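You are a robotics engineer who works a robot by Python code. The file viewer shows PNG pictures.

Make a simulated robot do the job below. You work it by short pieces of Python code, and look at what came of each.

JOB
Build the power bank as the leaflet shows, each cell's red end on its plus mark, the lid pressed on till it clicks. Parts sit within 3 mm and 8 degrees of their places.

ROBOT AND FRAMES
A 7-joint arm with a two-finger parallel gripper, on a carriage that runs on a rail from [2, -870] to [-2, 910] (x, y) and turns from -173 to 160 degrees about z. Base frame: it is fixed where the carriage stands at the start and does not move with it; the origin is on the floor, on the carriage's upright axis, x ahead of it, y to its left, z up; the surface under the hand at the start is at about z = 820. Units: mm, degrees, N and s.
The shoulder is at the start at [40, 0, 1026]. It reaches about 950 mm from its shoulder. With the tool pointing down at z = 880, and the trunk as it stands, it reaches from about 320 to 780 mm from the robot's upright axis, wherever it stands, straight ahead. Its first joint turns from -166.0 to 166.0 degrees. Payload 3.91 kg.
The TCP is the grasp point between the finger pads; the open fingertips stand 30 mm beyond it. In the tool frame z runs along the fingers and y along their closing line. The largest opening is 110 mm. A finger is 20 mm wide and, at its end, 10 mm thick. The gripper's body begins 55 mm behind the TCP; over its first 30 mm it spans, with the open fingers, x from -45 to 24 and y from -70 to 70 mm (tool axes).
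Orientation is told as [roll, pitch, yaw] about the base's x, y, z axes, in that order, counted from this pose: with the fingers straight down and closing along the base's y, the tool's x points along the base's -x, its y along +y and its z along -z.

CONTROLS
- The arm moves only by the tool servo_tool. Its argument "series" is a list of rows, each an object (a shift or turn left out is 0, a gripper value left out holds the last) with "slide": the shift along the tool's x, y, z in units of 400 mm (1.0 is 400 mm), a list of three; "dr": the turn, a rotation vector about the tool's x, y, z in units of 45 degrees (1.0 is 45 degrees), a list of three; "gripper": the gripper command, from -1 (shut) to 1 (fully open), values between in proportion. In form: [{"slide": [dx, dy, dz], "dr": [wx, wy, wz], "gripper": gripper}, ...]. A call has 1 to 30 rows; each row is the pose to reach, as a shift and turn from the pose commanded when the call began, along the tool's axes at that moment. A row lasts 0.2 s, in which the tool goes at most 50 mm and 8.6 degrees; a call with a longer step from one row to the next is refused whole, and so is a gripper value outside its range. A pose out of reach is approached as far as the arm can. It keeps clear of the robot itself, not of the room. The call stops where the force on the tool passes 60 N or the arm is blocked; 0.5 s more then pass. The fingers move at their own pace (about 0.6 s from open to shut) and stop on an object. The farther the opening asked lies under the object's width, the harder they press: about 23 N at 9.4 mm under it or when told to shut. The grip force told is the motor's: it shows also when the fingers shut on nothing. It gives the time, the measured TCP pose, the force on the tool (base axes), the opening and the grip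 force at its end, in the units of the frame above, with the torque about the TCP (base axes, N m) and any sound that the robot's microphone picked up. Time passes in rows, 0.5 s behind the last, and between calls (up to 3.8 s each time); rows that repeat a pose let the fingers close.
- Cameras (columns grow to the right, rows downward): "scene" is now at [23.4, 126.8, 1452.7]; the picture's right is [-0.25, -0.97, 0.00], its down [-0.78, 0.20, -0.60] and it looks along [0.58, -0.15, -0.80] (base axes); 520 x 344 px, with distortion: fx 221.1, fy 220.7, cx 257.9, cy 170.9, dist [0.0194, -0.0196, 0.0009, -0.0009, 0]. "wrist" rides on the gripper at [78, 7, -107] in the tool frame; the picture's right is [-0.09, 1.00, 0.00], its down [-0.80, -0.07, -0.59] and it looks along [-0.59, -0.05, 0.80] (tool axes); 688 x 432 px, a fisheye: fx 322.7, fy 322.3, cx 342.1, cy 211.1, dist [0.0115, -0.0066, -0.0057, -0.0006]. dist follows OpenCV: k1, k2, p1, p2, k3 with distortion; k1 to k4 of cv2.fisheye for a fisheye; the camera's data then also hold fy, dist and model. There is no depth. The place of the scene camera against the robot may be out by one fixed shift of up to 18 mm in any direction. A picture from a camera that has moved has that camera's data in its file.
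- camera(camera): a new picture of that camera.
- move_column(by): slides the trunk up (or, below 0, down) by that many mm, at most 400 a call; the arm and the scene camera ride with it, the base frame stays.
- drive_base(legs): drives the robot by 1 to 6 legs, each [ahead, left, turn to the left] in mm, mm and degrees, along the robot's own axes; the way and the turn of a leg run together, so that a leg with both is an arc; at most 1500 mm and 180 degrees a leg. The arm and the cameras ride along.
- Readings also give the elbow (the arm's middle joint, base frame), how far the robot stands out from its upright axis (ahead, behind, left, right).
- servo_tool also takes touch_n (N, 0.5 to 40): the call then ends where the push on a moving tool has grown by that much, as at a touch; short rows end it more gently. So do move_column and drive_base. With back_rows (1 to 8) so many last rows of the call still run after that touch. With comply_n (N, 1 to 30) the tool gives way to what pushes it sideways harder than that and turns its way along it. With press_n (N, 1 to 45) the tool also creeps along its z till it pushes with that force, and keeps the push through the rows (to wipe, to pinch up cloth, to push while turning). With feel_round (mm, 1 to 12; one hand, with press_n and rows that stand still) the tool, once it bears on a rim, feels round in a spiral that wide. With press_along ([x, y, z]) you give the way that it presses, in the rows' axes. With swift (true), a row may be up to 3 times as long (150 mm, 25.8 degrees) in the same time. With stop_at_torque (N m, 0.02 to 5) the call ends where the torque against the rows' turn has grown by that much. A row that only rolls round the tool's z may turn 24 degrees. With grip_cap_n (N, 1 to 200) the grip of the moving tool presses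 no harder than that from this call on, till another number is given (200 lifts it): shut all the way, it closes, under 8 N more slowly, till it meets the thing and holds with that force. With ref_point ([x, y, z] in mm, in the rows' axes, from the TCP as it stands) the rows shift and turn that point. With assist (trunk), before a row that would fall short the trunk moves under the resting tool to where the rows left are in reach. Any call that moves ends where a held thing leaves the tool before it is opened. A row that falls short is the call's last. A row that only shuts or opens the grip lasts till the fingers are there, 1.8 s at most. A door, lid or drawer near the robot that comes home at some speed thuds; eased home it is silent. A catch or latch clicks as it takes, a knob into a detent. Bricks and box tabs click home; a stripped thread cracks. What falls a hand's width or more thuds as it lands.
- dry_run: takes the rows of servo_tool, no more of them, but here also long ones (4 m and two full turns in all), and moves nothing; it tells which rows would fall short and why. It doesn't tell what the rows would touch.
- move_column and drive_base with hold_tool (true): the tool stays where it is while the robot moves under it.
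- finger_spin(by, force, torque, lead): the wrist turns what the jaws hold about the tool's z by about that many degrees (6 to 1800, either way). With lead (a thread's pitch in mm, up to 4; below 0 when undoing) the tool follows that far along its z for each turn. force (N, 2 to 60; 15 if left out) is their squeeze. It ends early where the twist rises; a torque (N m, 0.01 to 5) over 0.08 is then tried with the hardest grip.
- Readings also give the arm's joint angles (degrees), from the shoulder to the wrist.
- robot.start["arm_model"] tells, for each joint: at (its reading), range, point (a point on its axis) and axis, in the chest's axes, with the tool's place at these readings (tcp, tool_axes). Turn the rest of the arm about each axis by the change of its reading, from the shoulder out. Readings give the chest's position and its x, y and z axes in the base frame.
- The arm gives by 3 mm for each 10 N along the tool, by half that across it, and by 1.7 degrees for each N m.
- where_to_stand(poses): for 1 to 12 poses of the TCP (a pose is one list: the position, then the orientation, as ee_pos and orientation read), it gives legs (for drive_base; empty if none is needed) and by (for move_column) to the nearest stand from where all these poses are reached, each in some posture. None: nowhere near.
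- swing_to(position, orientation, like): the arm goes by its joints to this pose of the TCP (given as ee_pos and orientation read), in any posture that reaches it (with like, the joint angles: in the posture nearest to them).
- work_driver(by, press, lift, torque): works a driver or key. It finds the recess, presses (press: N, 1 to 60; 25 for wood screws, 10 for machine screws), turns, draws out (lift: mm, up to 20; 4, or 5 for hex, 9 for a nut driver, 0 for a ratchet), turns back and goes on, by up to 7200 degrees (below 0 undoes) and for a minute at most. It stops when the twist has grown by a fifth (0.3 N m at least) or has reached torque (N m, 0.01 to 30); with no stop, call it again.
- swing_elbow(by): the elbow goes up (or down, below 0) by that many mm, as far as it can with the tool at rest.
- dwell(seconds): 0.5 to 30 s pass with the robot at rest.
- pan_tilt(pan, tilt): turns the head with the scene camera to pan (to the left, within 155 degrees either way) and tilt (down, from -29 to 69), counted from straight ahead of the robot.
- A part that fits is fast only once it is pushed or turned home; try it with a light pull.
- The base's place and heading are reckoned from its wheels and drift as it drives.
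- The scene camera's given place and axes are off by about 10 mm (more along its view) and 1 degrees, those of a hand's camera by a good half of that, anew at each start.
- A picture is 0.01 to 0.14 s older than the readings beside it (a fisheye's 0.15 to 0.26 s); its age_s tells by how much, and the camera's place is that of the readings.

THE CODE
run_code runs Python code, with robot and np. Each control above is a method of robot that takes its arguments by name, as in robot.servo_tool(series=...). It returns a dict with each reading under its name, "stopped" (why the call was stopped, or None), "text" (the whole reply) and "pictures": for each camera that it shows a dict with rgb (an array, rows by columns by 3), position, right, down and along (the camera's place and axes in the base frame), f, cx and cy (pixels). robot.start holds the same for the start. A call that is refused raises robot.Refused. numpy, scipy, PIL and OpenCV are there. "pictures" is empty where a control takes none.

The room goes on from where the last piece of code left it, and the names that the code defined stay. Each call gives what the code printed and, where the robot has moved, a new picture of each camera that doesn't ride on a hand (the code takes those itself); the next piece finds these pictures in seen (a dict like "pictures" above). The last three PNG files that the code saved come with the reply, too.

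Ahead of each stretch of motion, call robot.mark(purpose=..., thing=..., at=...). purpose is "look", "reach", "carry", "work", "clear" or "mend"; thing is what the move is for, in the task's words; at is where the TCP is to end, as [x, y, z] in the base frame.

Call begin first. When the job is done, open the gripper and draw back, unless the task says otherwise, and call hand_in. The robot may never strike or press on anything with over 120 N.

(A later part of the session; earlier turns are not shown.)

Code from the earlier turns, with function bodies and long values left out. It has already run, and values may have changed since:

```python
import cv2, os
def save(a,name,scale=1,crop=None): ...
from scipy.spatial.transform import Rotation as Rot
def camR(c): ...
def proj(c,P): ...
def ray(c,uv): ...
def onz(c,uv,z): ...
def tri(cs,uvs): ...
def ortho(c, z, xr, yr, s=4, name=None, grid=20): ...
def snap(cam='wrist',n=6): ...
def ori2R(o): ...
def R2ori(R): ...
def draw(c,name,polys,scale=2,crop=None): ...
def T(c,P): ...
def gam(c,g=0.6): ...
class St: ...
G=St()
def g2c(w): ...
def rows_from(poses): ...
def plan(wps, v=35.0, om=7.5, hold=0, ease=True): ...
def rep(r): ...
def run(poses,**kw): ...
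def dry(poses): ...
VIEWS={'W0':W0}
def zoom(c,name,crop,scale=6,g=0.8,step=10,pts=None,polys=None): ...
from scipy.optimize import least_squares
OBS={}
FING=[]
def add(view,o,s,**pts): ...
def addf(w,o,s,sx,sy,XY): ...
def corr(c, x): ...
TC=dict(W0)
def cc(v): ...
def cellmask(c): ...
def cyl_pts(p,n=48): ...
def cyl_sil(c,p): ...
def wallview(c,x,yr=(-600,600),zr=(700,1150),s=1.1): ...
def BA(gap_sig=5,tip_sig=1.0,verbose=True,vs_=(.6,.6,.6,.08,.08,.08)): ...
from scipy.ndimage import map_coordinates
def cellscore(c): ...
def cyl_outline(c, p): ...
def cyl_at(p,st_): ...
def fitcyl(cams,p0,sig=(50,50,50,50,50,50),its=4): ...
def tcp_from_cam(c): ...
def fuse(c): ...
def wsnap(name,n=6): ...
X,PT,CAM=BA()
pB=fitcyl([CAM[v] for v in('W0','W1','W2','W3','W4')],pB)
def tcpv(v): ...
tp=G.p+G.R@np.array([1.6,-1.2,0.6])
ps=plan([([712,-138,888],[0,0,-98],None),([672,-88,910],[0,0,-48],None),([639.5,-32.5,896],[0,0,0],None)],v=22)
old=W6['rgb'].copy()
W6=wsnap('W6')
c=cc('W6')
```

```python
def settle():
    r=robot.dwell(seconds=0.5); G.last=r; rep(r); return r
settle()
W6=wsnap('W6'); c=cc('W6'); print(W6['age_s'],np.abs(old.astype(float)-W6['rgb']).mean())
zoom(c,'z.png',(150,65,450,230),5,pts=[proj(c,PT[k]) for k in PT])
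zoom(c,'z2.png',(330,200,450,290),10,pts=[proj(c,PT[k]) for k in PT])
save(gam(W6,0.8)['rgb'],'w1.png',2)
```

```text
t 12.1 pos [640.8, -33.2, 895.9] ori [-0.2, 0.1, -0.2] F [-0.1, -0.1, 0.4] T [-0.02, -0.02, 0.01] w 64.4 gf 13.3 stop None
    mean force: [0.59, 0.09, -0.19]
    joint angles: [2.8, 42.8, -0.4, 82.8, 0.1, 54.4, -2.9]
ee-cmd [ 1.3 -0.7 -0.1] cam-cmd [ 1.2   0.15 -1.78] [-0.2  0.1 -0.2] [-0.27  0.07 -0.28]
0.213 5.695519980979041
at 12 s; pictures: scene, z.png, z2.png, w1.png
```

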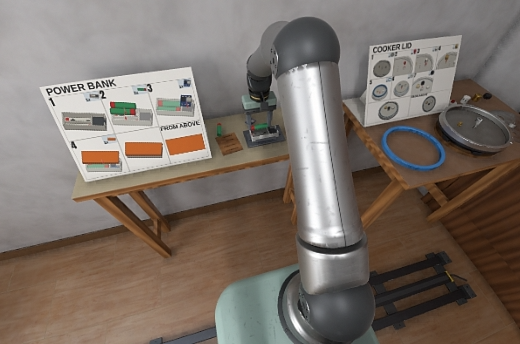

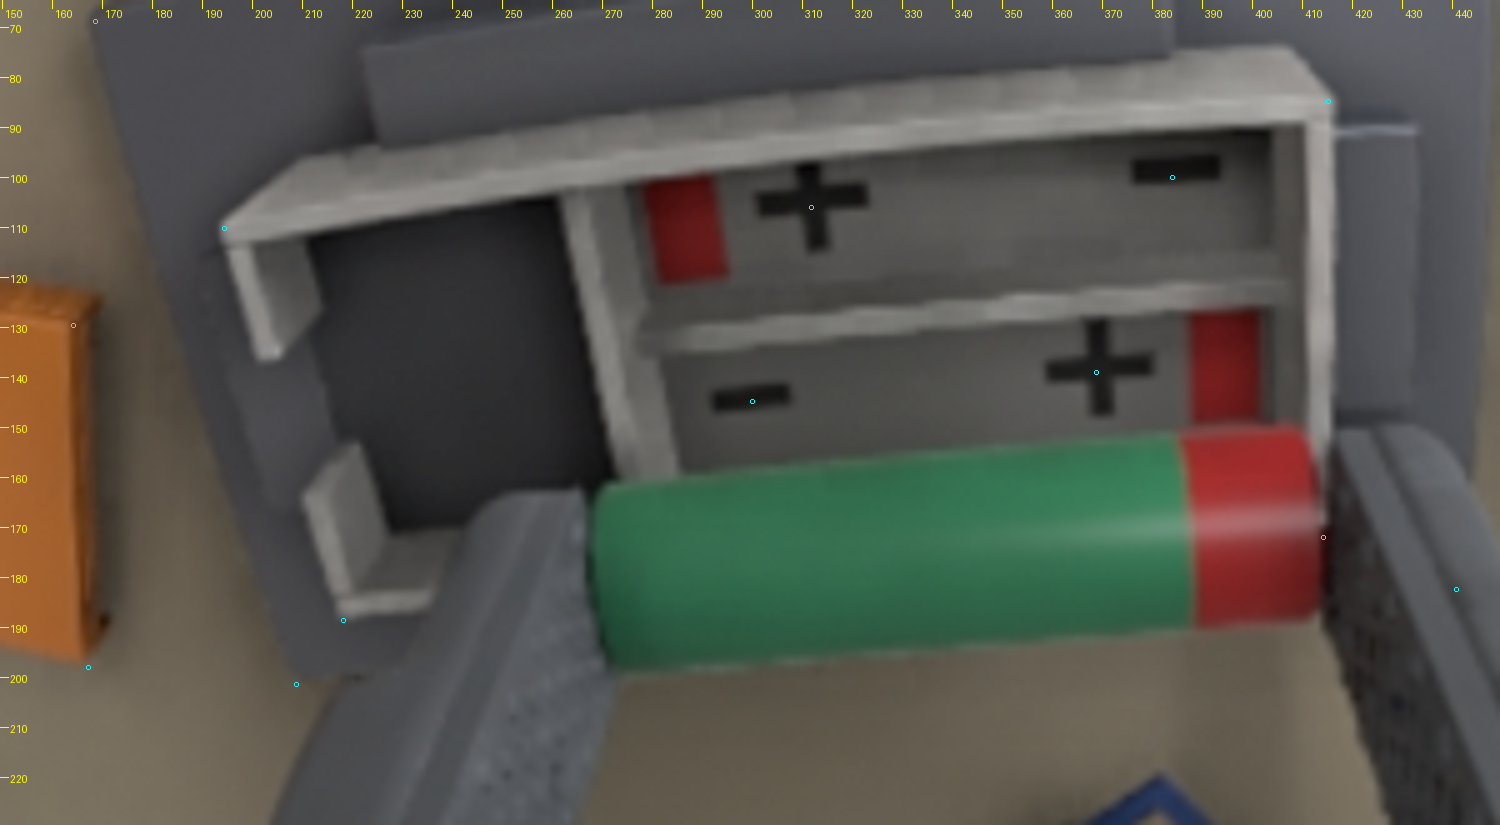

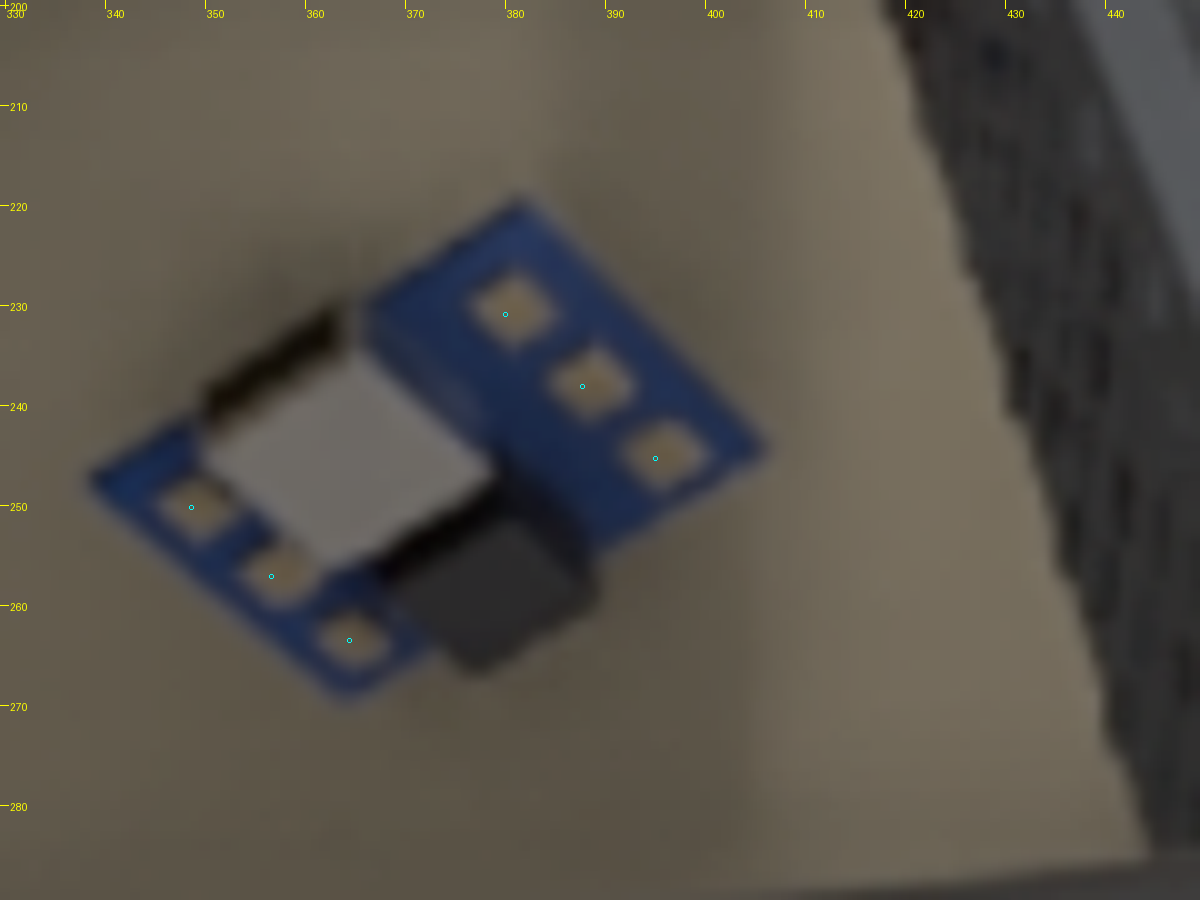

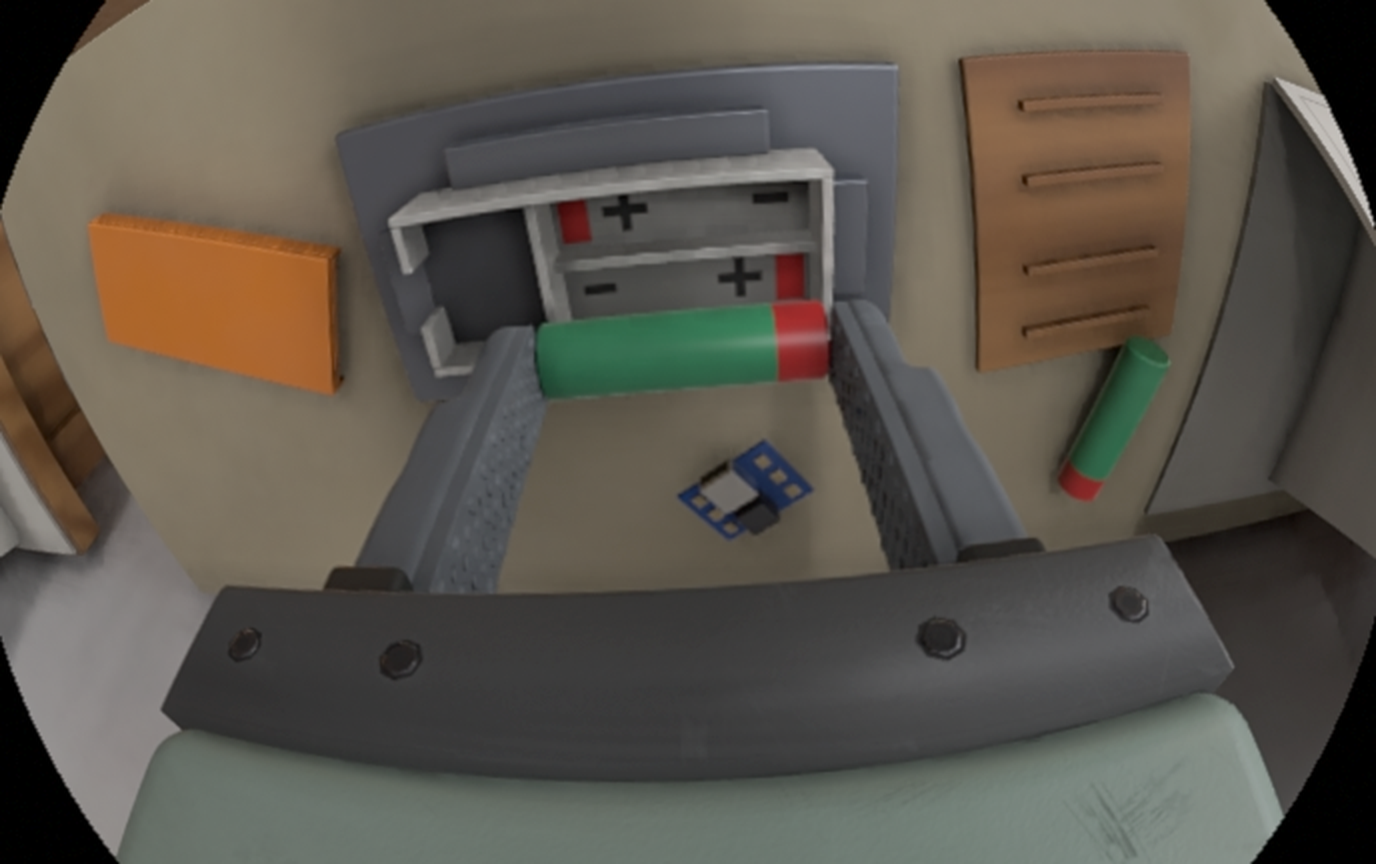

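```python
add('W6',(150,65),5,NR=(218,223),NL=(1333,95),FR=(339,619),pN=(812,200),pF=(1099,367),mN=(1176,169),mF=(751,398),lNL=(72,319),lFL=(82,661))
add('W6',(330,200),10,b1=(512,311),b2=(591,384),b3=(664,456),b4=(198,507),b5=(279,573),b6=(353,639))
addf(64.4,(150,65),5,1,-1,(583,489));addf(64.4,(150,65),5,1,1,(1329,430))
# carry W4's points over to W5 by local matching
def track(v0,v1,keys,guess=None,win=21):
    g0=cv2.cvtColor(VIEWS[v0]['rgb'],cv2.COLOR_RGB2GRAY); g1=cv2.cvtColor(VIEWS[v1]['rgb'],cv2.COLOR_RGB2GRAY)
    p0=np.array([OBS[k][v0] for k in keys],np.float32); p1=np.array([proj(cc(v1),PT[k]) for k in keys],np.float32)
    p1,stt,err=cv2.calcOpticalFlowPyrLK(g0,g1,p0,p1,winSize=(win,win),maxLevel=1,flags=cv2.OPTFLOW_USE_INITIAL_FLOW)
    for k,q,e in zip(keys,p1,err): OBS[k][v1]=q.astype(float); print(k,q-proj(cc(v1),PT[k]),e)
track('W4','W5',['NR','FR','jNR','lNL'])
LOOSE={'W1':(1.5,1.5,2.5,.15,.15,.15),'W2':(1.5,1.5,1.5,.15,.15,.15),'W3':(1.2,2.5,1.,.15,.8,1.),'W4':(.7,.7,1.2,.1,.1,.1)}
import inspect
def BA(gap_sig=5,tip_sig=1.0,verbose=True,vs_=(.5,.5,.5,.08,.08,.08)):
    names=[k for k in OBS if len(OBS[k])>=2]; vs=sorted({v for k in names for v in OBS[k]})
    P0=[tri([VIEWS[v] for v in OBS[k]],list(OBS[k].values()))[0] for k in names]
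    x0=np.r_[np.zeros(6),0,10,30,np.zeros(6*len(vs)),np.ravel(P0)]; VS=np.array([LOOSE.get(v,vs_) for v in vs])
    def cams(x): return {v:corr(VIEWS[v],x[:6]+x[9+6*i:15+6*i]) for i,v in enumerate(vs)}
    def f(x):
        cs=cams(x); P=x[9+6*len(vs):].reshape(-1,3); r=[]
        for v in vs:
            idx=[i for i,k in enumerate(names) if v in OBS[k]]
            sg=np.array([1.2 if names[i][0]=='j' else (0.2 if names[i][0] in 'pmb' else 0.4) for i in idx])[:,None]
            r.append(((proj(cs[v],P[idx])-np.array([OBS[names[i]][v] for i in idx]))/sg).ravel())
        for grp in (['NR','NL','FL','FR'],['pN','pF','mN','mF'],['b1','b2','b3','b4','b5','b6'],['lNL','lFL','lFR','lNR']):
            z=P[[names.index(k) for k in grp],2]; r.append((z-z.mean())/0.2)
        tc=corr(TC,x[:6])
        r.append(((proj(tc,[[sx*x[7],sy*(w/2+x[6]),x[8]] for w,sx,sy,uv in FING])-np.array([q[3] for q in FING]))/0.5).ravel())
        r+= [x[:3]/6,x[3:6]/0.6,[x[6]/gap_sig,(x[7]-10)/0.5,(x[8]-30)/tip_sig],(x[9:9+6*len(vs)].reshape(-1,6)/VS).ravel()]
        return np.concatenate(r)
    s=least_squares(f,x0); sd=np.sqrt(np.diag(np.linalg.inv(s.jac.T@s.jac)))
    P=dict(zip(names,s.x[9+6*len(vs):].reshape(-1,3))); Ps=sd[9+6*len(vs):].reshape(-1,3)
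    print('cost',2*s.cost,'dof',len(s.fun)-len(s.x),'max',np.abs(s.fun).max());print('x',s.x[:9]);print('sd',sd[:9])
    if verbose:
        for k,e in zip(names,Ps): print(k,P[k],e)
        for i,v in enumerate(vs): print(v,s.x[9+6*i:15+6*i])
    return s.x[:9],P,cams(s.x)
X,PT,CAM=BA(tip_sig=0.5)
def edgefit(model,p0,sig,use,its=4,chan=None,rng=(3,2,1.5,1.5),n=14):
    # model(p)-> dict name:(A,B,inside point on the brighter side); use: list of (cam,{name:(t0,t1)})
    p=np.array(p0,float)
    for it in range(its):
        E=model(p); ob=[]
        for c,ed in use:
            g=(chan(c) if chan else c['rgb'].astype(float).mean(2))
            for k,(t0,t1) in ed.items():
                A,B,I=E[k]; t=np.linspace(t0,t1,n)[:,None]; P=A+(B-A)*t; uv=proj(c,P); tg=proj(c,P+(B-A)*1e-3)-uv
                nn=np.c_[tg[:,1],-tg[:,0]]; nn/=np.linalg.norm(nn,axis=1,keepdims=True); nn*=np.sign(((proj(c,P+I*0.1)-uv)*nn).sum(1))[:,None]
                ts=np.arange(-rng[it],rng[it]+.01,.1); q=uv[:,None]+ts[None,:,None]*nn[:,None]
                sm=lambda q: map_coordinates(g,[q[...,1],q[...,0]],order=3)
                gr=sm(q+0.6*nn[:,None])-sm(q-0.6*nn[:,None]); j=gr.argmax(1); ok=(j>0)&(j<len(ts)-1)&(gr.max(1)>3)&(uv[:,1]>3)
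                if ok.any(): ob.append((c,k,t[ok],(uv+ts[j][:,None]*nn)[ok],nn[ok]))
        def f(p_):
            E=model(p_); return np.concatenate([((proj(c,E[k][0]+(E[k][1]-E[k][0])*t)-u)*nn).sum(1)/0.3 for c,k,t,u,nn in ob]+[(p_-p0)/np.array(sig)])
        s=least_squares(f,p,loss='soft_l1'); p=s.x
    print('fit',p,'n',len(s.fun),'med px',np.median(np.abs(s.fun))*.3); return p
def casem(p):
    cx,cy,zt,yaw,L,W,t,yp,tp,hp,td,hd=p
    R=Rot.from_euler('z',yaw,degrees=True).as_matrix(); C=np.array([cx,cy,zt]); E={}
    def e(k,a,b,i): E[k]=(C+R@np.array(a,float),C+R@np.array(b,float),R@np.array(i,float))
    for nm,s in(('N',-1),('F',1)):
        e(nm+'o',[s*W/2,-L/2,0],[s*W/2,L/2,0],[-s,0,0]); e(nm+'i',[s*(W/2-t),-L/2+t,0],[s*(W/2-t),L/2-t,0],[s,0,0])
        e('D'+nm,[s*td/2,yp+tp/2,-hd],[s*td/2,L/2-t,-hd],[-s,0,0])
    for nm,s in(('R',-1),('L',1)):
        e(nm+'o',[-W/2,s*L/2,0],[W/2,s*L/2,0],[0,-s,0]); e(nm+'i',[-W/2+t,s*(L/2-t),0],[W/2-t,s*(L/2-t),0],[0,s,0])
        e('P'+nm,[-W/2+t,yp+s*tp/2,-hp],[W/2-t,yp+s*tp/2,-hp],[0,-s,0])
    return E
al=(.08,.92)
full={k:al for k in('No','Ni','Fo','Fi','DN','DF','Lo','Li','PR','PL')}; full.update(Ro=(.04,.25),Ri=(.03,.22))
side={k:(.05,.6) for k in('No','Ni','Fo','Fi')}; side.update(DN=(.1,.7),DF=(.1,.7),PR=(.08,.8),PL=(.08,.8),Ro=(.75,.95),Ri=(.78,.97))
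v6={'No':al,'Ni':al,'Fo':(.01,.08),'Fi':(.01,.06),'DN':al,'DF':al,'Lo':(.05,.65),'Li':(.05,.65),'PR':(.1,.7),'PL':(.1,.7),'Ro':(.04,.25),'Ri':(.03,.22)}
pc0=np.array([628.5,-49.1,PT['NR'][2],0,105.5,45.3,2.3,-17.5,2.8,4,2.5,11]); pc0[:2]=np.mean([PT[k][:2] for k in('NR','NL','FL','FR')],0)
USE=[(CAM['W1'],full),(CAM['W2'],full),(CAM['W3'],side),(CAM['W5'],side),(CAM['W6'],v6)]
pc=edgefit(casem,pc0,[20]*12,USE); pc=edgefit(casem,pc,[20]*12,USE)
def cpoly(pc): return [[a,b] for a,b,i in casem(pc).values()]
c=CAM['W6']; ph=fitcyl([c],[639.5,-33,863,90,62.9,8.5],sig=(50,50,50,50,.01,.01))
p,Rt=tcpv('W6'); print('tcp',p,R2ori(Rt),'cell in tool',Rt.T@(ph[:3]-p))
zoom(c,'z.png',(150,65,450,230),5,polys=cpoly(pc)+cyl_pts(ph)+cyl_sil(c,ph))
zoom(CAM['W3'],'z2.png',(80,0,280,200),6,polys=cpoly(pc))
zoom(CAM['W2'],'z3.png',(220,10,490,170),5,polys=cpoly(pc))
```

```text
NR [-4.09  1.87] [2.52]
FR [-4.42  1.15] [2.54]
jNR [-3.   1.4] [1.03]
lNL [-3.08  1.42] [2.42]
cost 62.00468552306526 dof 152 max 1.9217632816279573
x [-6.47  0.32 11.26 -0.34  0.19  0.04  0.8   9.54 29.92]
sd [0.54 0.39 0.93 0.17 0.14 0.07 0.27 0.09 0.5 ]
NR [ 604.74 -101.86  848.96] [0.5  0.38 0.89]
NL [604.57   3.34 849.  ] [0.53 0.44 0.91]
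FL [649.9    3.48 849.06] [0.55 0.48 0.91]
FR [ 650.26 -101.72  849.16] [0.47 0.39 0.88]
pN [616.59 -46.36 830.76] [0.53 0.38 0.94]
pF [637.98 -18.22 830.77] [0.56 0.41 0.97]
mN [616.47  -9.24 830.71] [0.55 0.42 0.97]
mF [638.2  -55.92 830.71] [0.55 0.39 0.97]
jNR [ 583.35 -123.53  825.83] [0.73 0.57 1.18]
jFR [ 671.26 -122.79  827.91] [0.6  0.6  1.25]
jFL [671.47  25.1  826.25] [2.1  1.5  4.03]
jNL [583.71  25.75 824.93] [2.11 1.81 8.16]
b1 [709.71 -13.1  822.18] [0.7  0.48 1.16]
b2 [716.92  -7.77 822.12] [0.72 0.5  1.16]
b3 [724.38  -2.55 822.06] [0.75 0.51 1.16]
b4 [726.02 -35.88 822.08] [0.74 0.48 1.16]
b5 [733.18 -30.5  822.1 ] [0.77 0.49 1.16]
b6 [740.43 -25.27 822.14] [0.8  0.5  1.16]
lNL [ 617.74 -136.35  828.34] [0.51 0.43 0.94]
lFL [ 664.82 -153.27  828.39] [0.5  0.5  0.97]
lFR [ 627.55 -256.54  828.36] [0.63 0.85 0.97]
lNR [ 581.19 -239.33  828.38] [0.64 0.8  0.97]
W0 [-0.21 -0.03  0.02  0.04 -0.05  0.  ]
W1 [ 0.54  0.38 -1.04 -0.08 -0.    0.04]
W2 [ 1.72  0.61 -1.24 -0.13  0.04 -0.01]
W3 [ 0.52 -0.25 -0.14 -0.08  0.03  0.31]
W4 [ 0.14 -0.22 -2.31  0.04  0.04  0.02]
W5 [-0.03  0.26  0.34 -0.01 -0.02 -0.02]
W6 [ 0.13 -0.17  0.25  0.    0.04 -0.01]
fit [627.42 -49.13 849.07   0.11 105.01  45.55   2.5  -17.51   2.75   3.18   2.83  10.  ] n 779 med px 0.19314782143121356
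fit [627.42 -49.13 849.07   0.11 105.    45.55   2.5  -17.51   2.75   3.19   2.83  10.01] n 779 med px 0.19603779413976694
cyl [640.45 -33.38 864.01  90.46  62.9    8.51] med res px 0.30240614424050327
tcp [639.99 -32.88 895.28] [-0.18  0.06 -0.19] cell in tool [-0.48 -0.39 31.27]
at 12 s; pictures: z.png, z2.png, z3.png
```

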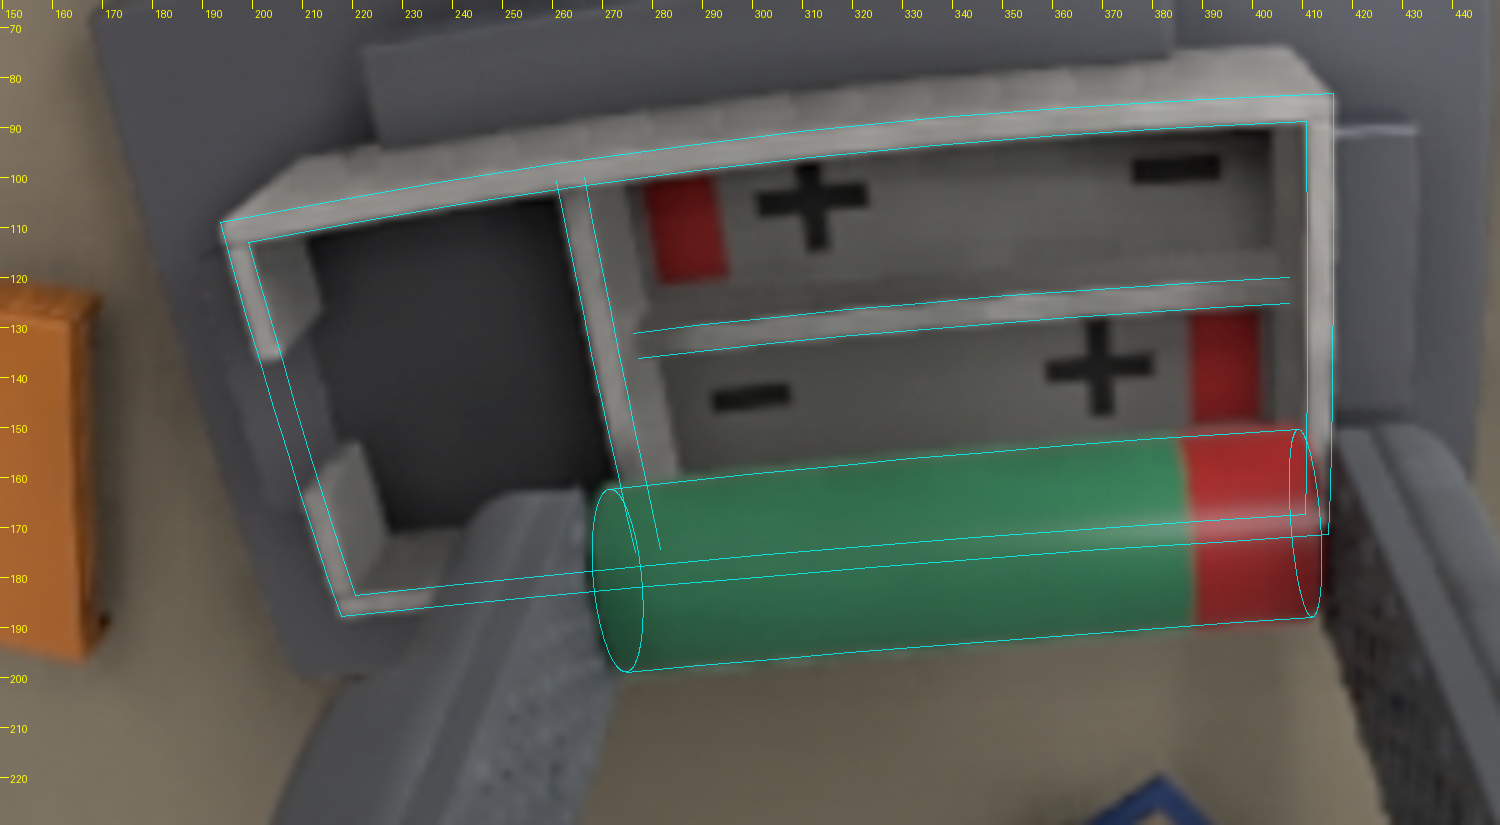

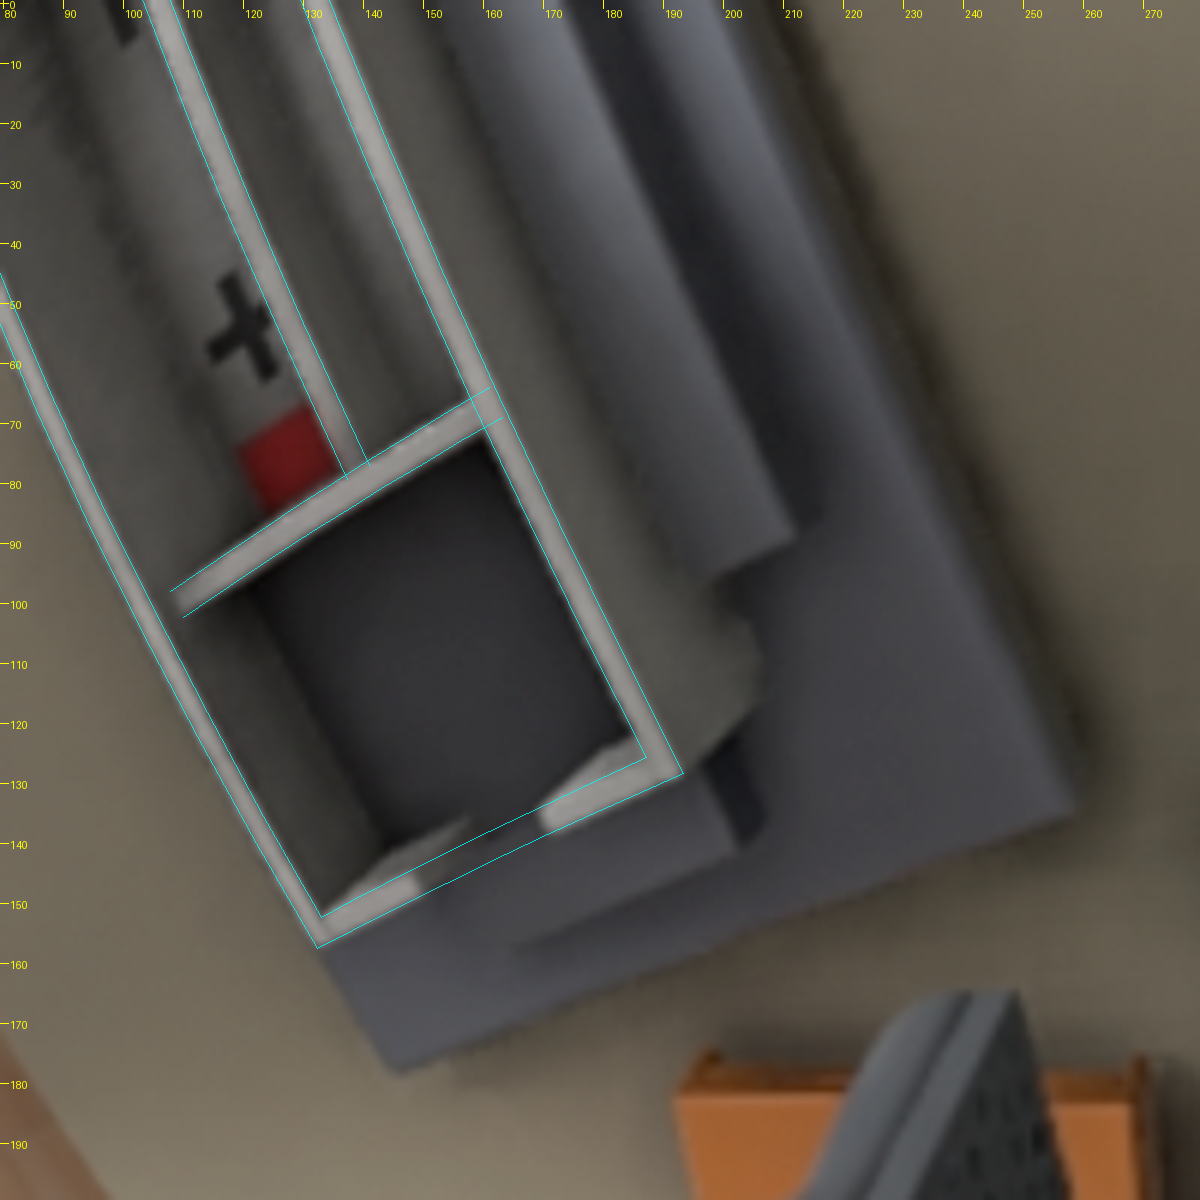

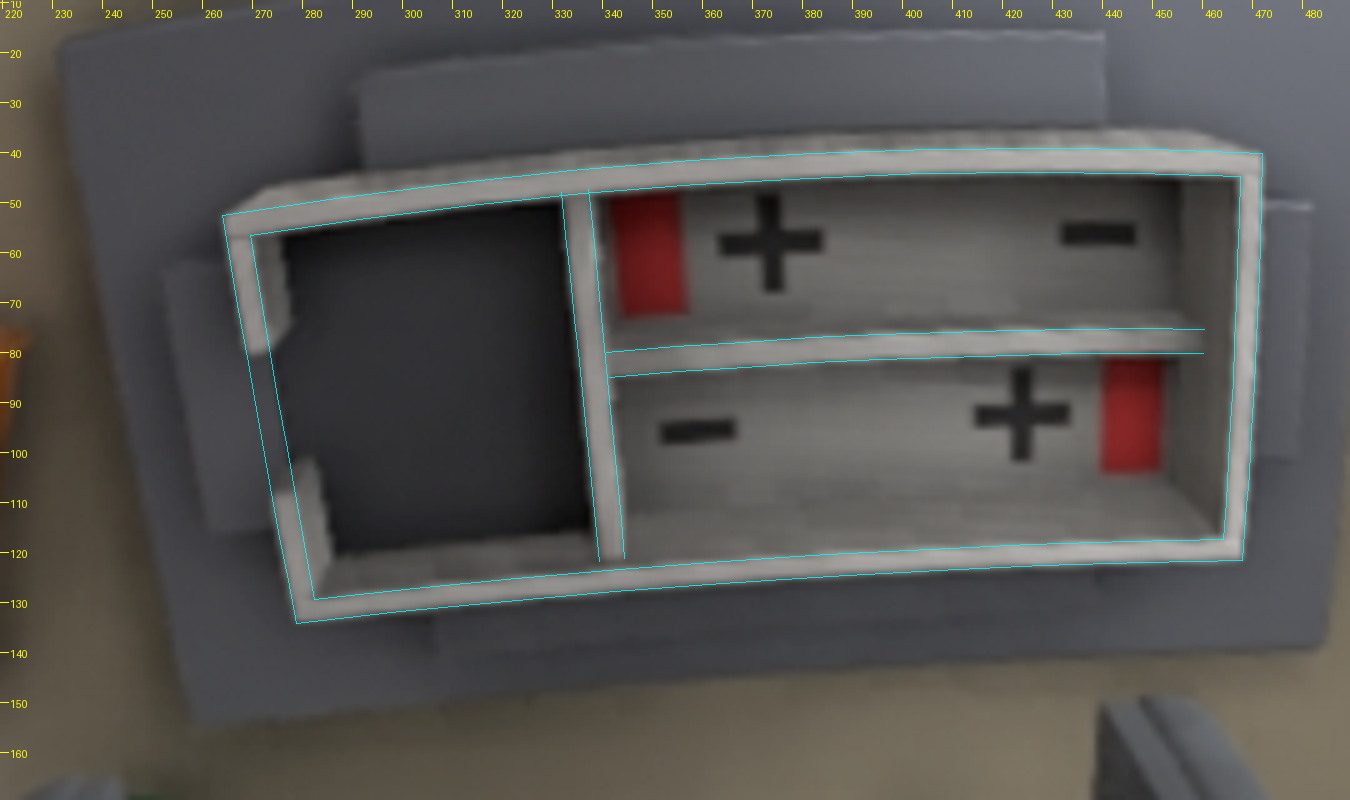

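```python
robot.mark(purpose='carry',thing='right cell into the far bay',at=[637.4,-31.9,880.5])
r=run(plan([([637.4,-31.9,892],[0,0,0.2],None),([637.4,-31.9,880.5],[0,0,0.2],None)],v=3,hold=2),touch_n=3)
W7=wsnap('W7')
def locate(v,ed,sig=(2,2,2,.15,.15,.2)):
    # the hand's pose against the case model
    c0=cc(v); x=np.zeros(6); E=casem(pc); g=c0['rgb'].astype(float).mean(2)
    for rng in (4,2.5,1.5,1.5):
        c=corr(VIEWS[v],X[:6]+x); Ps=[];Us=[];Ns=[]
        for k,(t0,t1) in ed.items():
            A,B,I=E[k]; t=np.linspace(t0,t1,14)[:,None]; P=A+(B-A)*t; uv=proj(c,P); tg=proj(c,P+(B-A)*1e-3)-uv
            nn=np.c_[tg[:,1],-tg[:,0]]; nn/=np.linalg.norm(nn,axis=1,keepdims=True); nn*=np.sign(((proj(c,P+I*0.1)-uv)*nn).sum(1))[:,None]
            ts=np.arange(-rng,rng+.01,.1); q=uv[:,None]+ts[None,:,None]*nn[:,None]
            sm=lambda q: map_coordinates(g,[q[...,1],q[...,0]],order=3)
            gr=sm(q+0.6*nn[:,None])-sm(q-0.6*nn[:,None]); j=gr.argmax(1); ok=(j>0)&(j<len(ts)-1)&(gr.max(1)>3)
            Ps.append(P[ok]);Us.append((uv+ts[j][:,None]*nn)[ok]);Ns.append(nn[ok])
        Ps,Us,Ns=map(np.concatenate,(Ps,Us,Ns))
        s=least_squares(lambda x_: np.r_[((proj(corr(VIEWS[v],X[:6]+x_),Ps)-Us)*Ns).sum(1)/0.5,x_/np.array(sig)],x,loss='soft_l1'); x=s.x
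    CAM[v]=corr(VIEWS[v],X[:6]+x); p,Rt=tcpv(v); print(v,'dx',x,'med',np.median(np.abs(s.fun))*.5,'tcp',p,R2ori(Rt),'tip',p+Rt[:,2]*30); return p,Rt
v7={'No':al,'Ni':al,'Lo':(.05,.4),'Li':(.05,.4),'PR':(.1,.45),'PL':(.1,.45),'Ro':(.04,.25),'Ri':(.03,.22)}
locate('W7',v7)
zoom(CAM['W7'],'z.png',(150,65,450,230),5,polys=cpoly(pc))
```

```text
t 13.9 pos [636.6, -31.6, 879.4] ori [-0.2, 0.0, 0.3] F [-0.3, 0.2, -0.8] T [0.01, 0.0, -0.01] w 64.4 gf 13.1 stop None
    mean force: [0.37, -0.33, -0.67]
    joint angles: [2.8, 43.7, -0.2, 83.9, 0.0, 52.4, -3.3]
    joints allow a turn about the tool's z of: [210.0, -200.0]
    cmd [637.4 -31.9 880.5] [0.  0.  0.2]
ee-cmd [-0.8  0.3 -1.1] cam-cmd [ 0.47  0.35 -0.69] [-0.2  0.   0.1] [-0.14  0.06  0.01]
W7 dx [-0.04 -0.19  0.06  0.   -0.01  0.07] med 0.19759250227388736 tcp [637.36 -31.91 879.99] [-0.15  0.02  0.29] tip [637.35 -31.99 849.99]
at 14 s; pictures: scene, z.png
```

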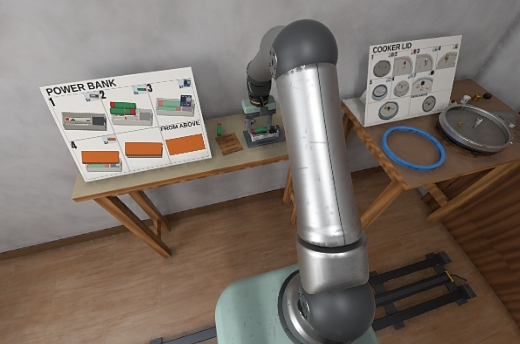

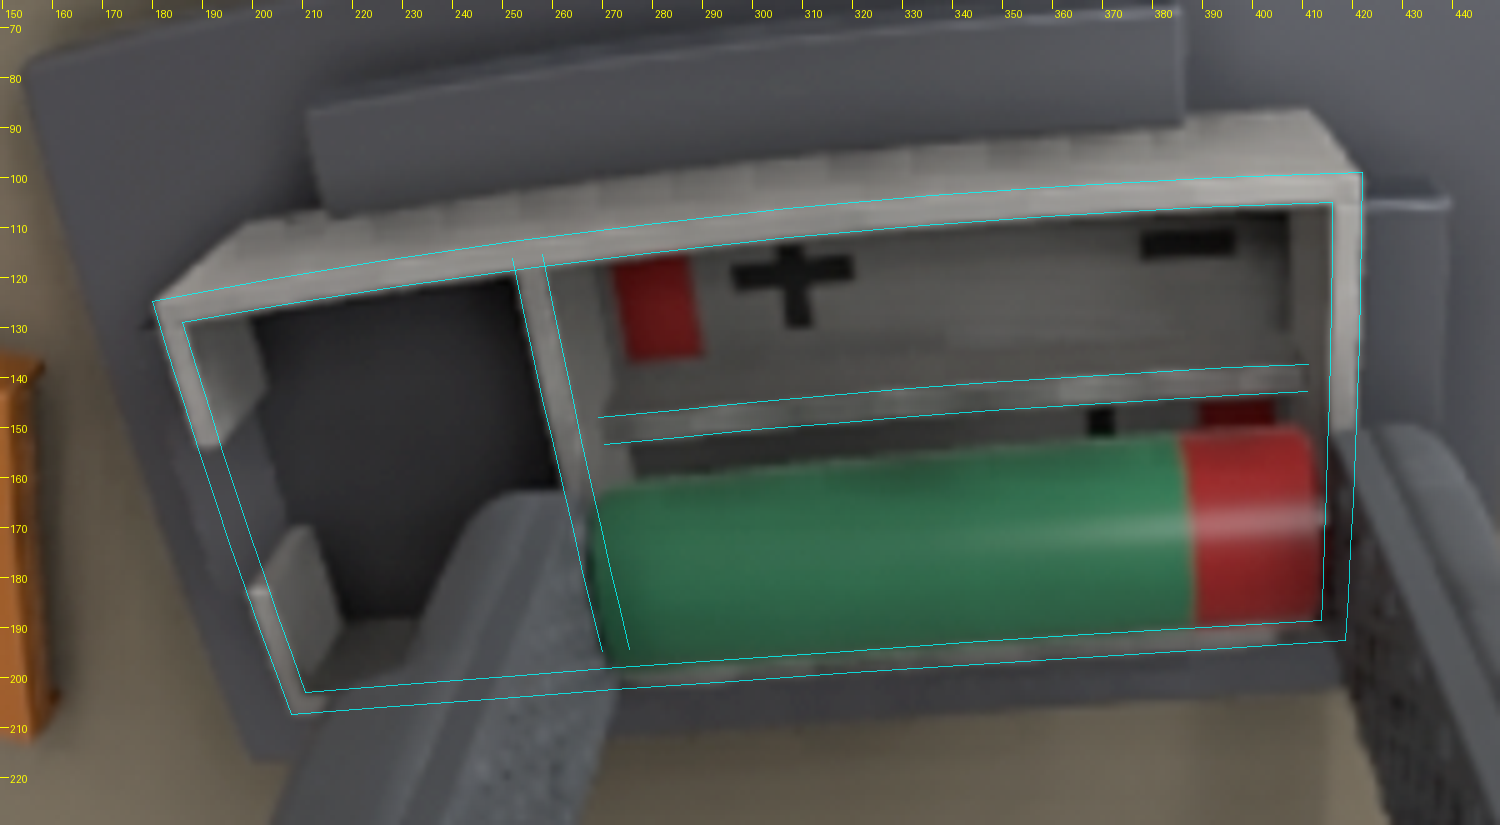

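```python
robot.mark(purpose='clear',thing='cell in the far bay',at=[637.4,-31.9,880.5])
r=run([(G.p,G.R,69),(G.p,G.R,76),(G.p,G.R,76)])
W8=wsnap('W8'); locate('W8',v7)
c=CAM['W8']; pe=[638.2,-32.9,839.2,90.1,62.9,8.7]
zoom(c,'z.png',(150,65,450,230),5,polys=cyl_pts(pe)+cyl_sil(c,pe))
pB=fitcyl([CAM[v] for v in('W0','W1','W2','W3','W4')],pB)
pA=fitcyl([CAM[v] for v in('W0','W2','W6','W8')],[700,116,pB[2],-10,62.9,8.5],sig=(50,50,.3,50,.1,.1))
zoom(c,'z2.png',(500,130,640,290),6,polys=cyl_pts(pA)+cyl_sil(c,pA))
c=CAM['W0'];zoom(c,'z3.png',(380,120,470,210),10,polys=cyl_pts(pA)+cyl_sil(c,pA))
```

```text
t 15.1 pos [636.6, -31.5, 879.5] ori [-0.2, 0.0, 0.3] F [0.1, -0.6, 0.2] T [0.0, 0.01, -0.03] w 76.4 gf 0.1 stop None
    mean force: [-0.33, 0.06, -0.13]
    joint angles: [2.8, 43.7, -0.2, 83.9, 0.0, 52.4, -3.3]
    joints allow a turn about the tool's z of: [210.0, -200.0]
    cmd [637.4 -31.9 880.5] [0.  0.  0.2]
ee-cmd [-0.8  0.4 -1. ] cam-cmd [ 0.48  0.45 -0.58] [-0.2  0.   0.1] [-0.14  0.06  0.01]
W8 dx [-0.22 -0.05  0.03  0.01  0.08 -0.05] med 0.10663796566365612 tcp [637.54 -31.89 880.08] [-0.14  0.01  0.15] tip [637.53 -31.97 850.08]
cyl [ 715.71 -141.16  828.35  -12.54   62.46    8.56] med res px 0.17885622292780254
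cyl [698.14 115.34 831.52 -13.21  61.57   7.75] med res px 0.19050645340501782
at 15 s; pictures: scene, z.png, z2.png, z3.png
```

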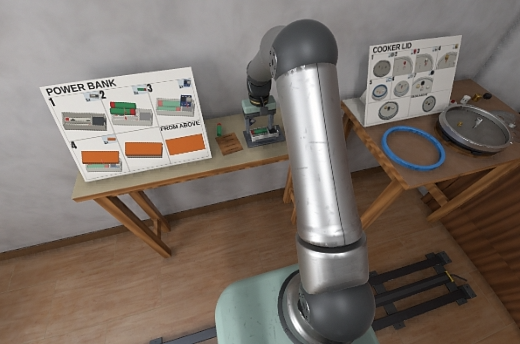

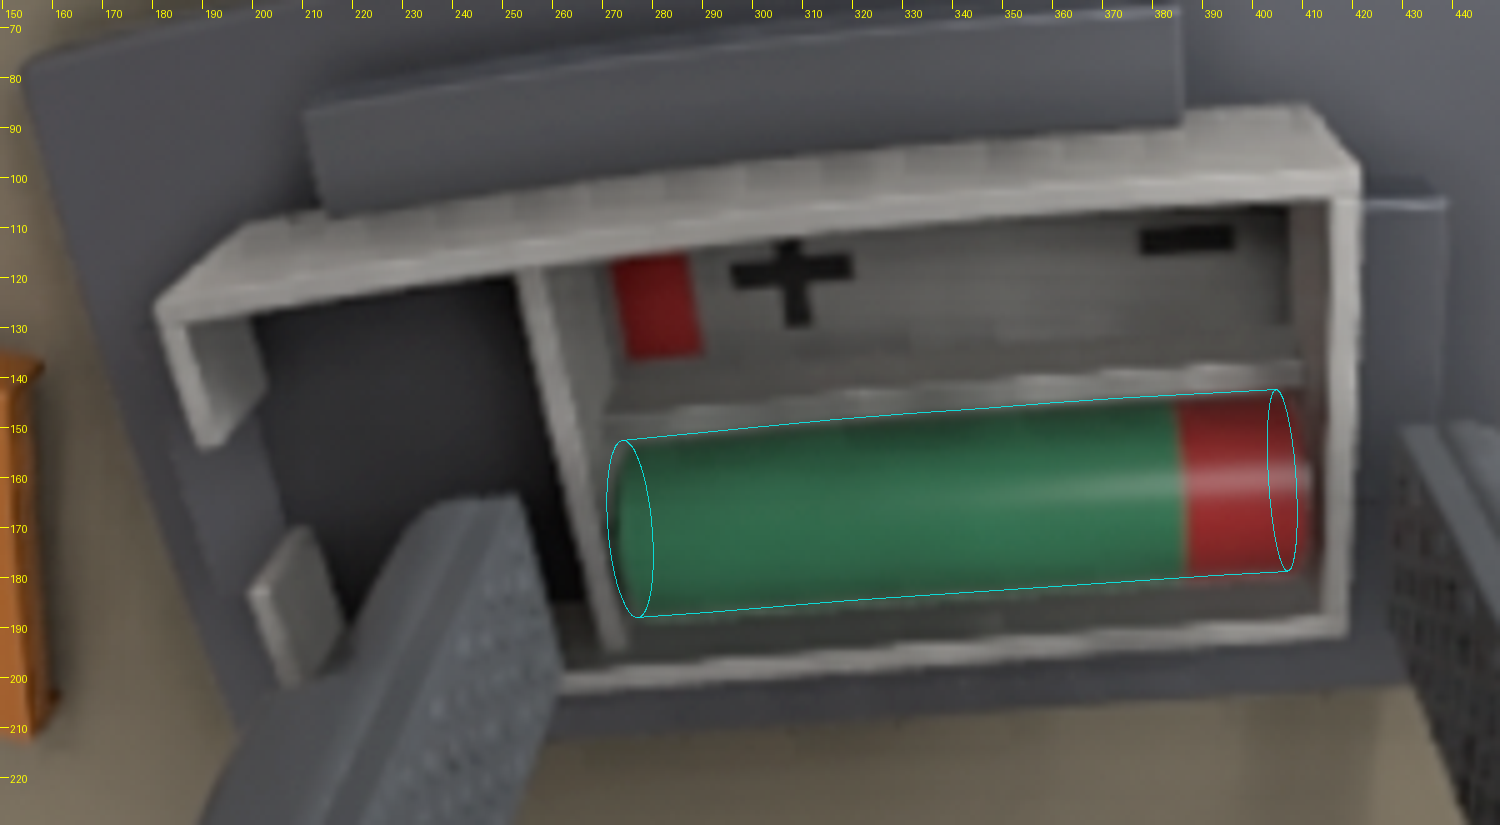

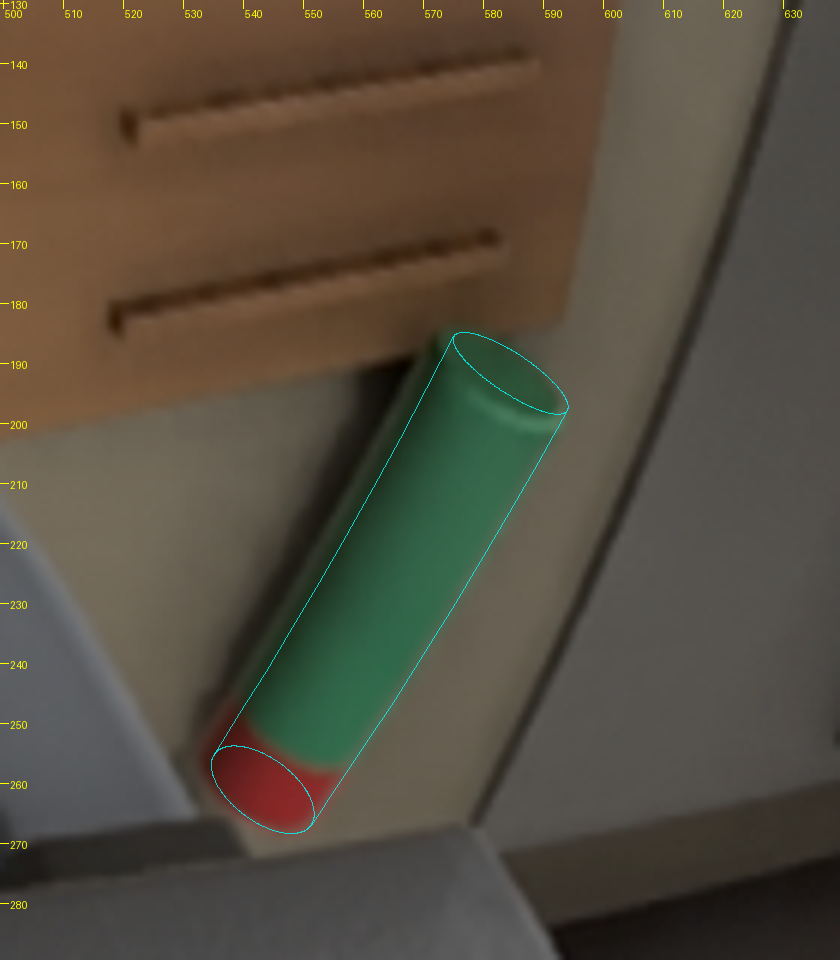

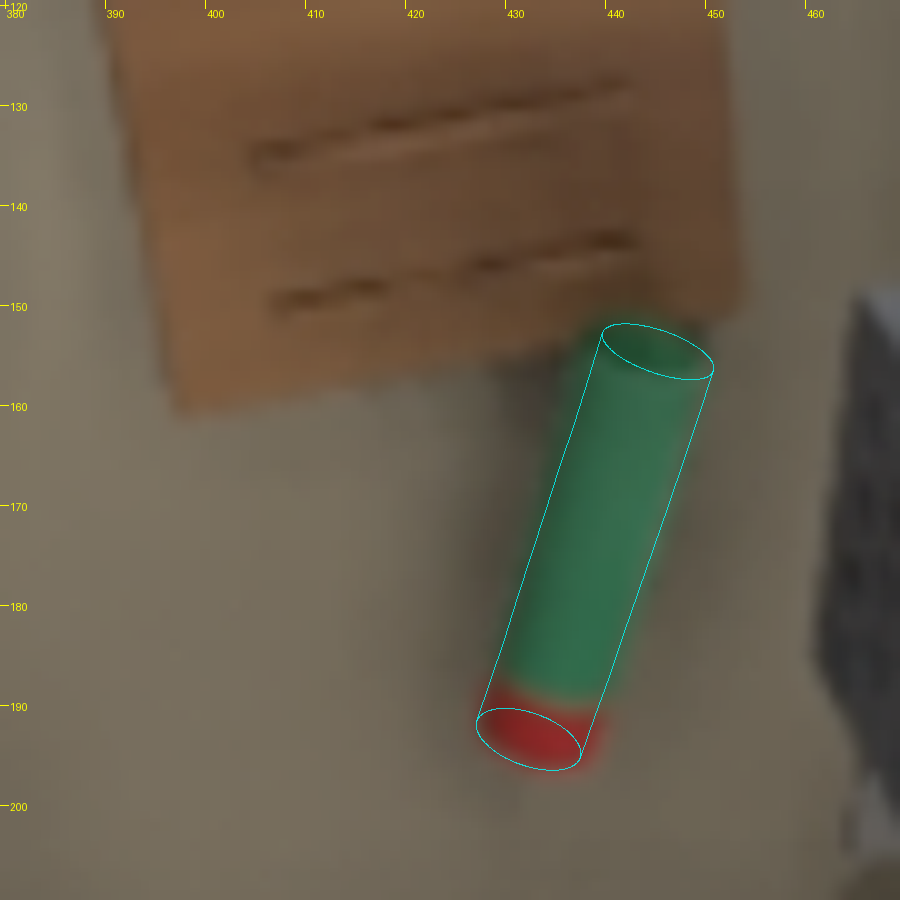

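```python
def cframe(p):
    a=np.radians(p[3]); b=np.radians(p[6]) if len(p)>6 else 0.
    d=np.array([np.cos(a)*np.cos(b),np.sin(a)*np.cos(b),np.sin(b)]); e=np.array([-np.sin(a),np.cos(a),0]); return d,e,np.cross(d,e)
def cyl_at(p,s):
    d,e,u=cframe(p); return np.array(p[:3])+np.outer(s[:,0]*p[4]/2,d)+p[5]*(np.outer(np.cos(s[:,1]),e)+np.outer(np.sin(s[:,1]),u))
def cyl_outline(c,p):
    d,e,u=cframe(p); v=c['position']-np.array(p[:3]); t0=np.arctan2(v@u,v@e); h=np.arccos(p[5]/np.hypot(v@u,v@e)); out=[]
    for sg in(-1,1):
        for s in np.linspace(-.85,.55,10): out.append((s,t0+sg*h,1,0))
        front=sg*(v@d)>p[4]/2
        for t in np.linspace(-1,1,7): out.append((sg,t0+t+(np.pi if front else 0),0,1))
    return np.array(out)
def cylpoly(c,p):
    t=np.linspace(0,2*np.pi,49); o=cyl_outline(c,p)
    return [cyl_at(p,np.c_[np.full(49,s),t]) for s in(-1,1)]+[cyl_at(p,np.array([[-1,a],[1,a]])) for a in(o[0,1],o[17,1])]
def cellscore(c):
    a=c['rgb'].astype(float); r,g,b=a[...,0],a[...,1],a[...,2]
    return np.maximum(np.maximum(g-0.9*r,0),np.where(g-b<6,(r-1.25*g)*.6,0))/(r+g+b+25)*200
pA=np.array([700,115,830,-9,62.6,8.6,-3.])
for i in range(2): pA=fitcyl([CAM[v] for v in('W0','W2','W6','W8')],np.r_[pA[:4],62.6,8.6,pA[6]],sig=(50,50,50,50,.05,.02,50))
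c=CAM['W8'];zoom(c,'z2.png',(500,130,640,290),6,polys=cylpoly(c,pA))
c=CAM['W0'];zoom(c,'z3.png',(380,120,470,210),10,polys=cylpoly(c,pA))
print('rib end',tri([CAM['W0'],CAM['W8']],[[380+63.6-.5,120+25-.5],[500+503/6-.5,130+248/6-.5]]))
print('rack corner',tri([CAM['W0'],CAM['W8']],[[380+74.8-.5,120+31.6-.5],[500+563/6-.5,130+322/6-.5]]))
b=onz(CAM['W6'],[[1277/2-.5,79/2-.5]],821)[0];print('leaflet foot',b)
v=ray(CAM['W0'],[[687-374/5,431-(100+47/5)]])[0]; print('leaflet top',CAM['W0']['position']+v*(b[1]-CAM['W0']['position'][1])/v[1])
```

```text
cyl [698.6  115.5  830.37  -7.9   62.59   8.32  -5.07] med res px 0.1725449106007869
cyl [698.6  115.49 830.37  -7.92  62.59   8.32  -5.07] med res px 0.1690027833044024
rib end (array([655.56, 119.85, 826.6 ]), [array([ 0., -0.]), array([-0. ,  0.1])])
rack corner (array([668.1 , 137.74, 822.33]), [array([ 0., -0.]), array([-0. ,  0.1])])
leaflet foot [568.44 170.2  821.  ]
leaflet top [ 643.56  170.2  1121.12]
at 15 s; pictures: z2.png, z3.png
```

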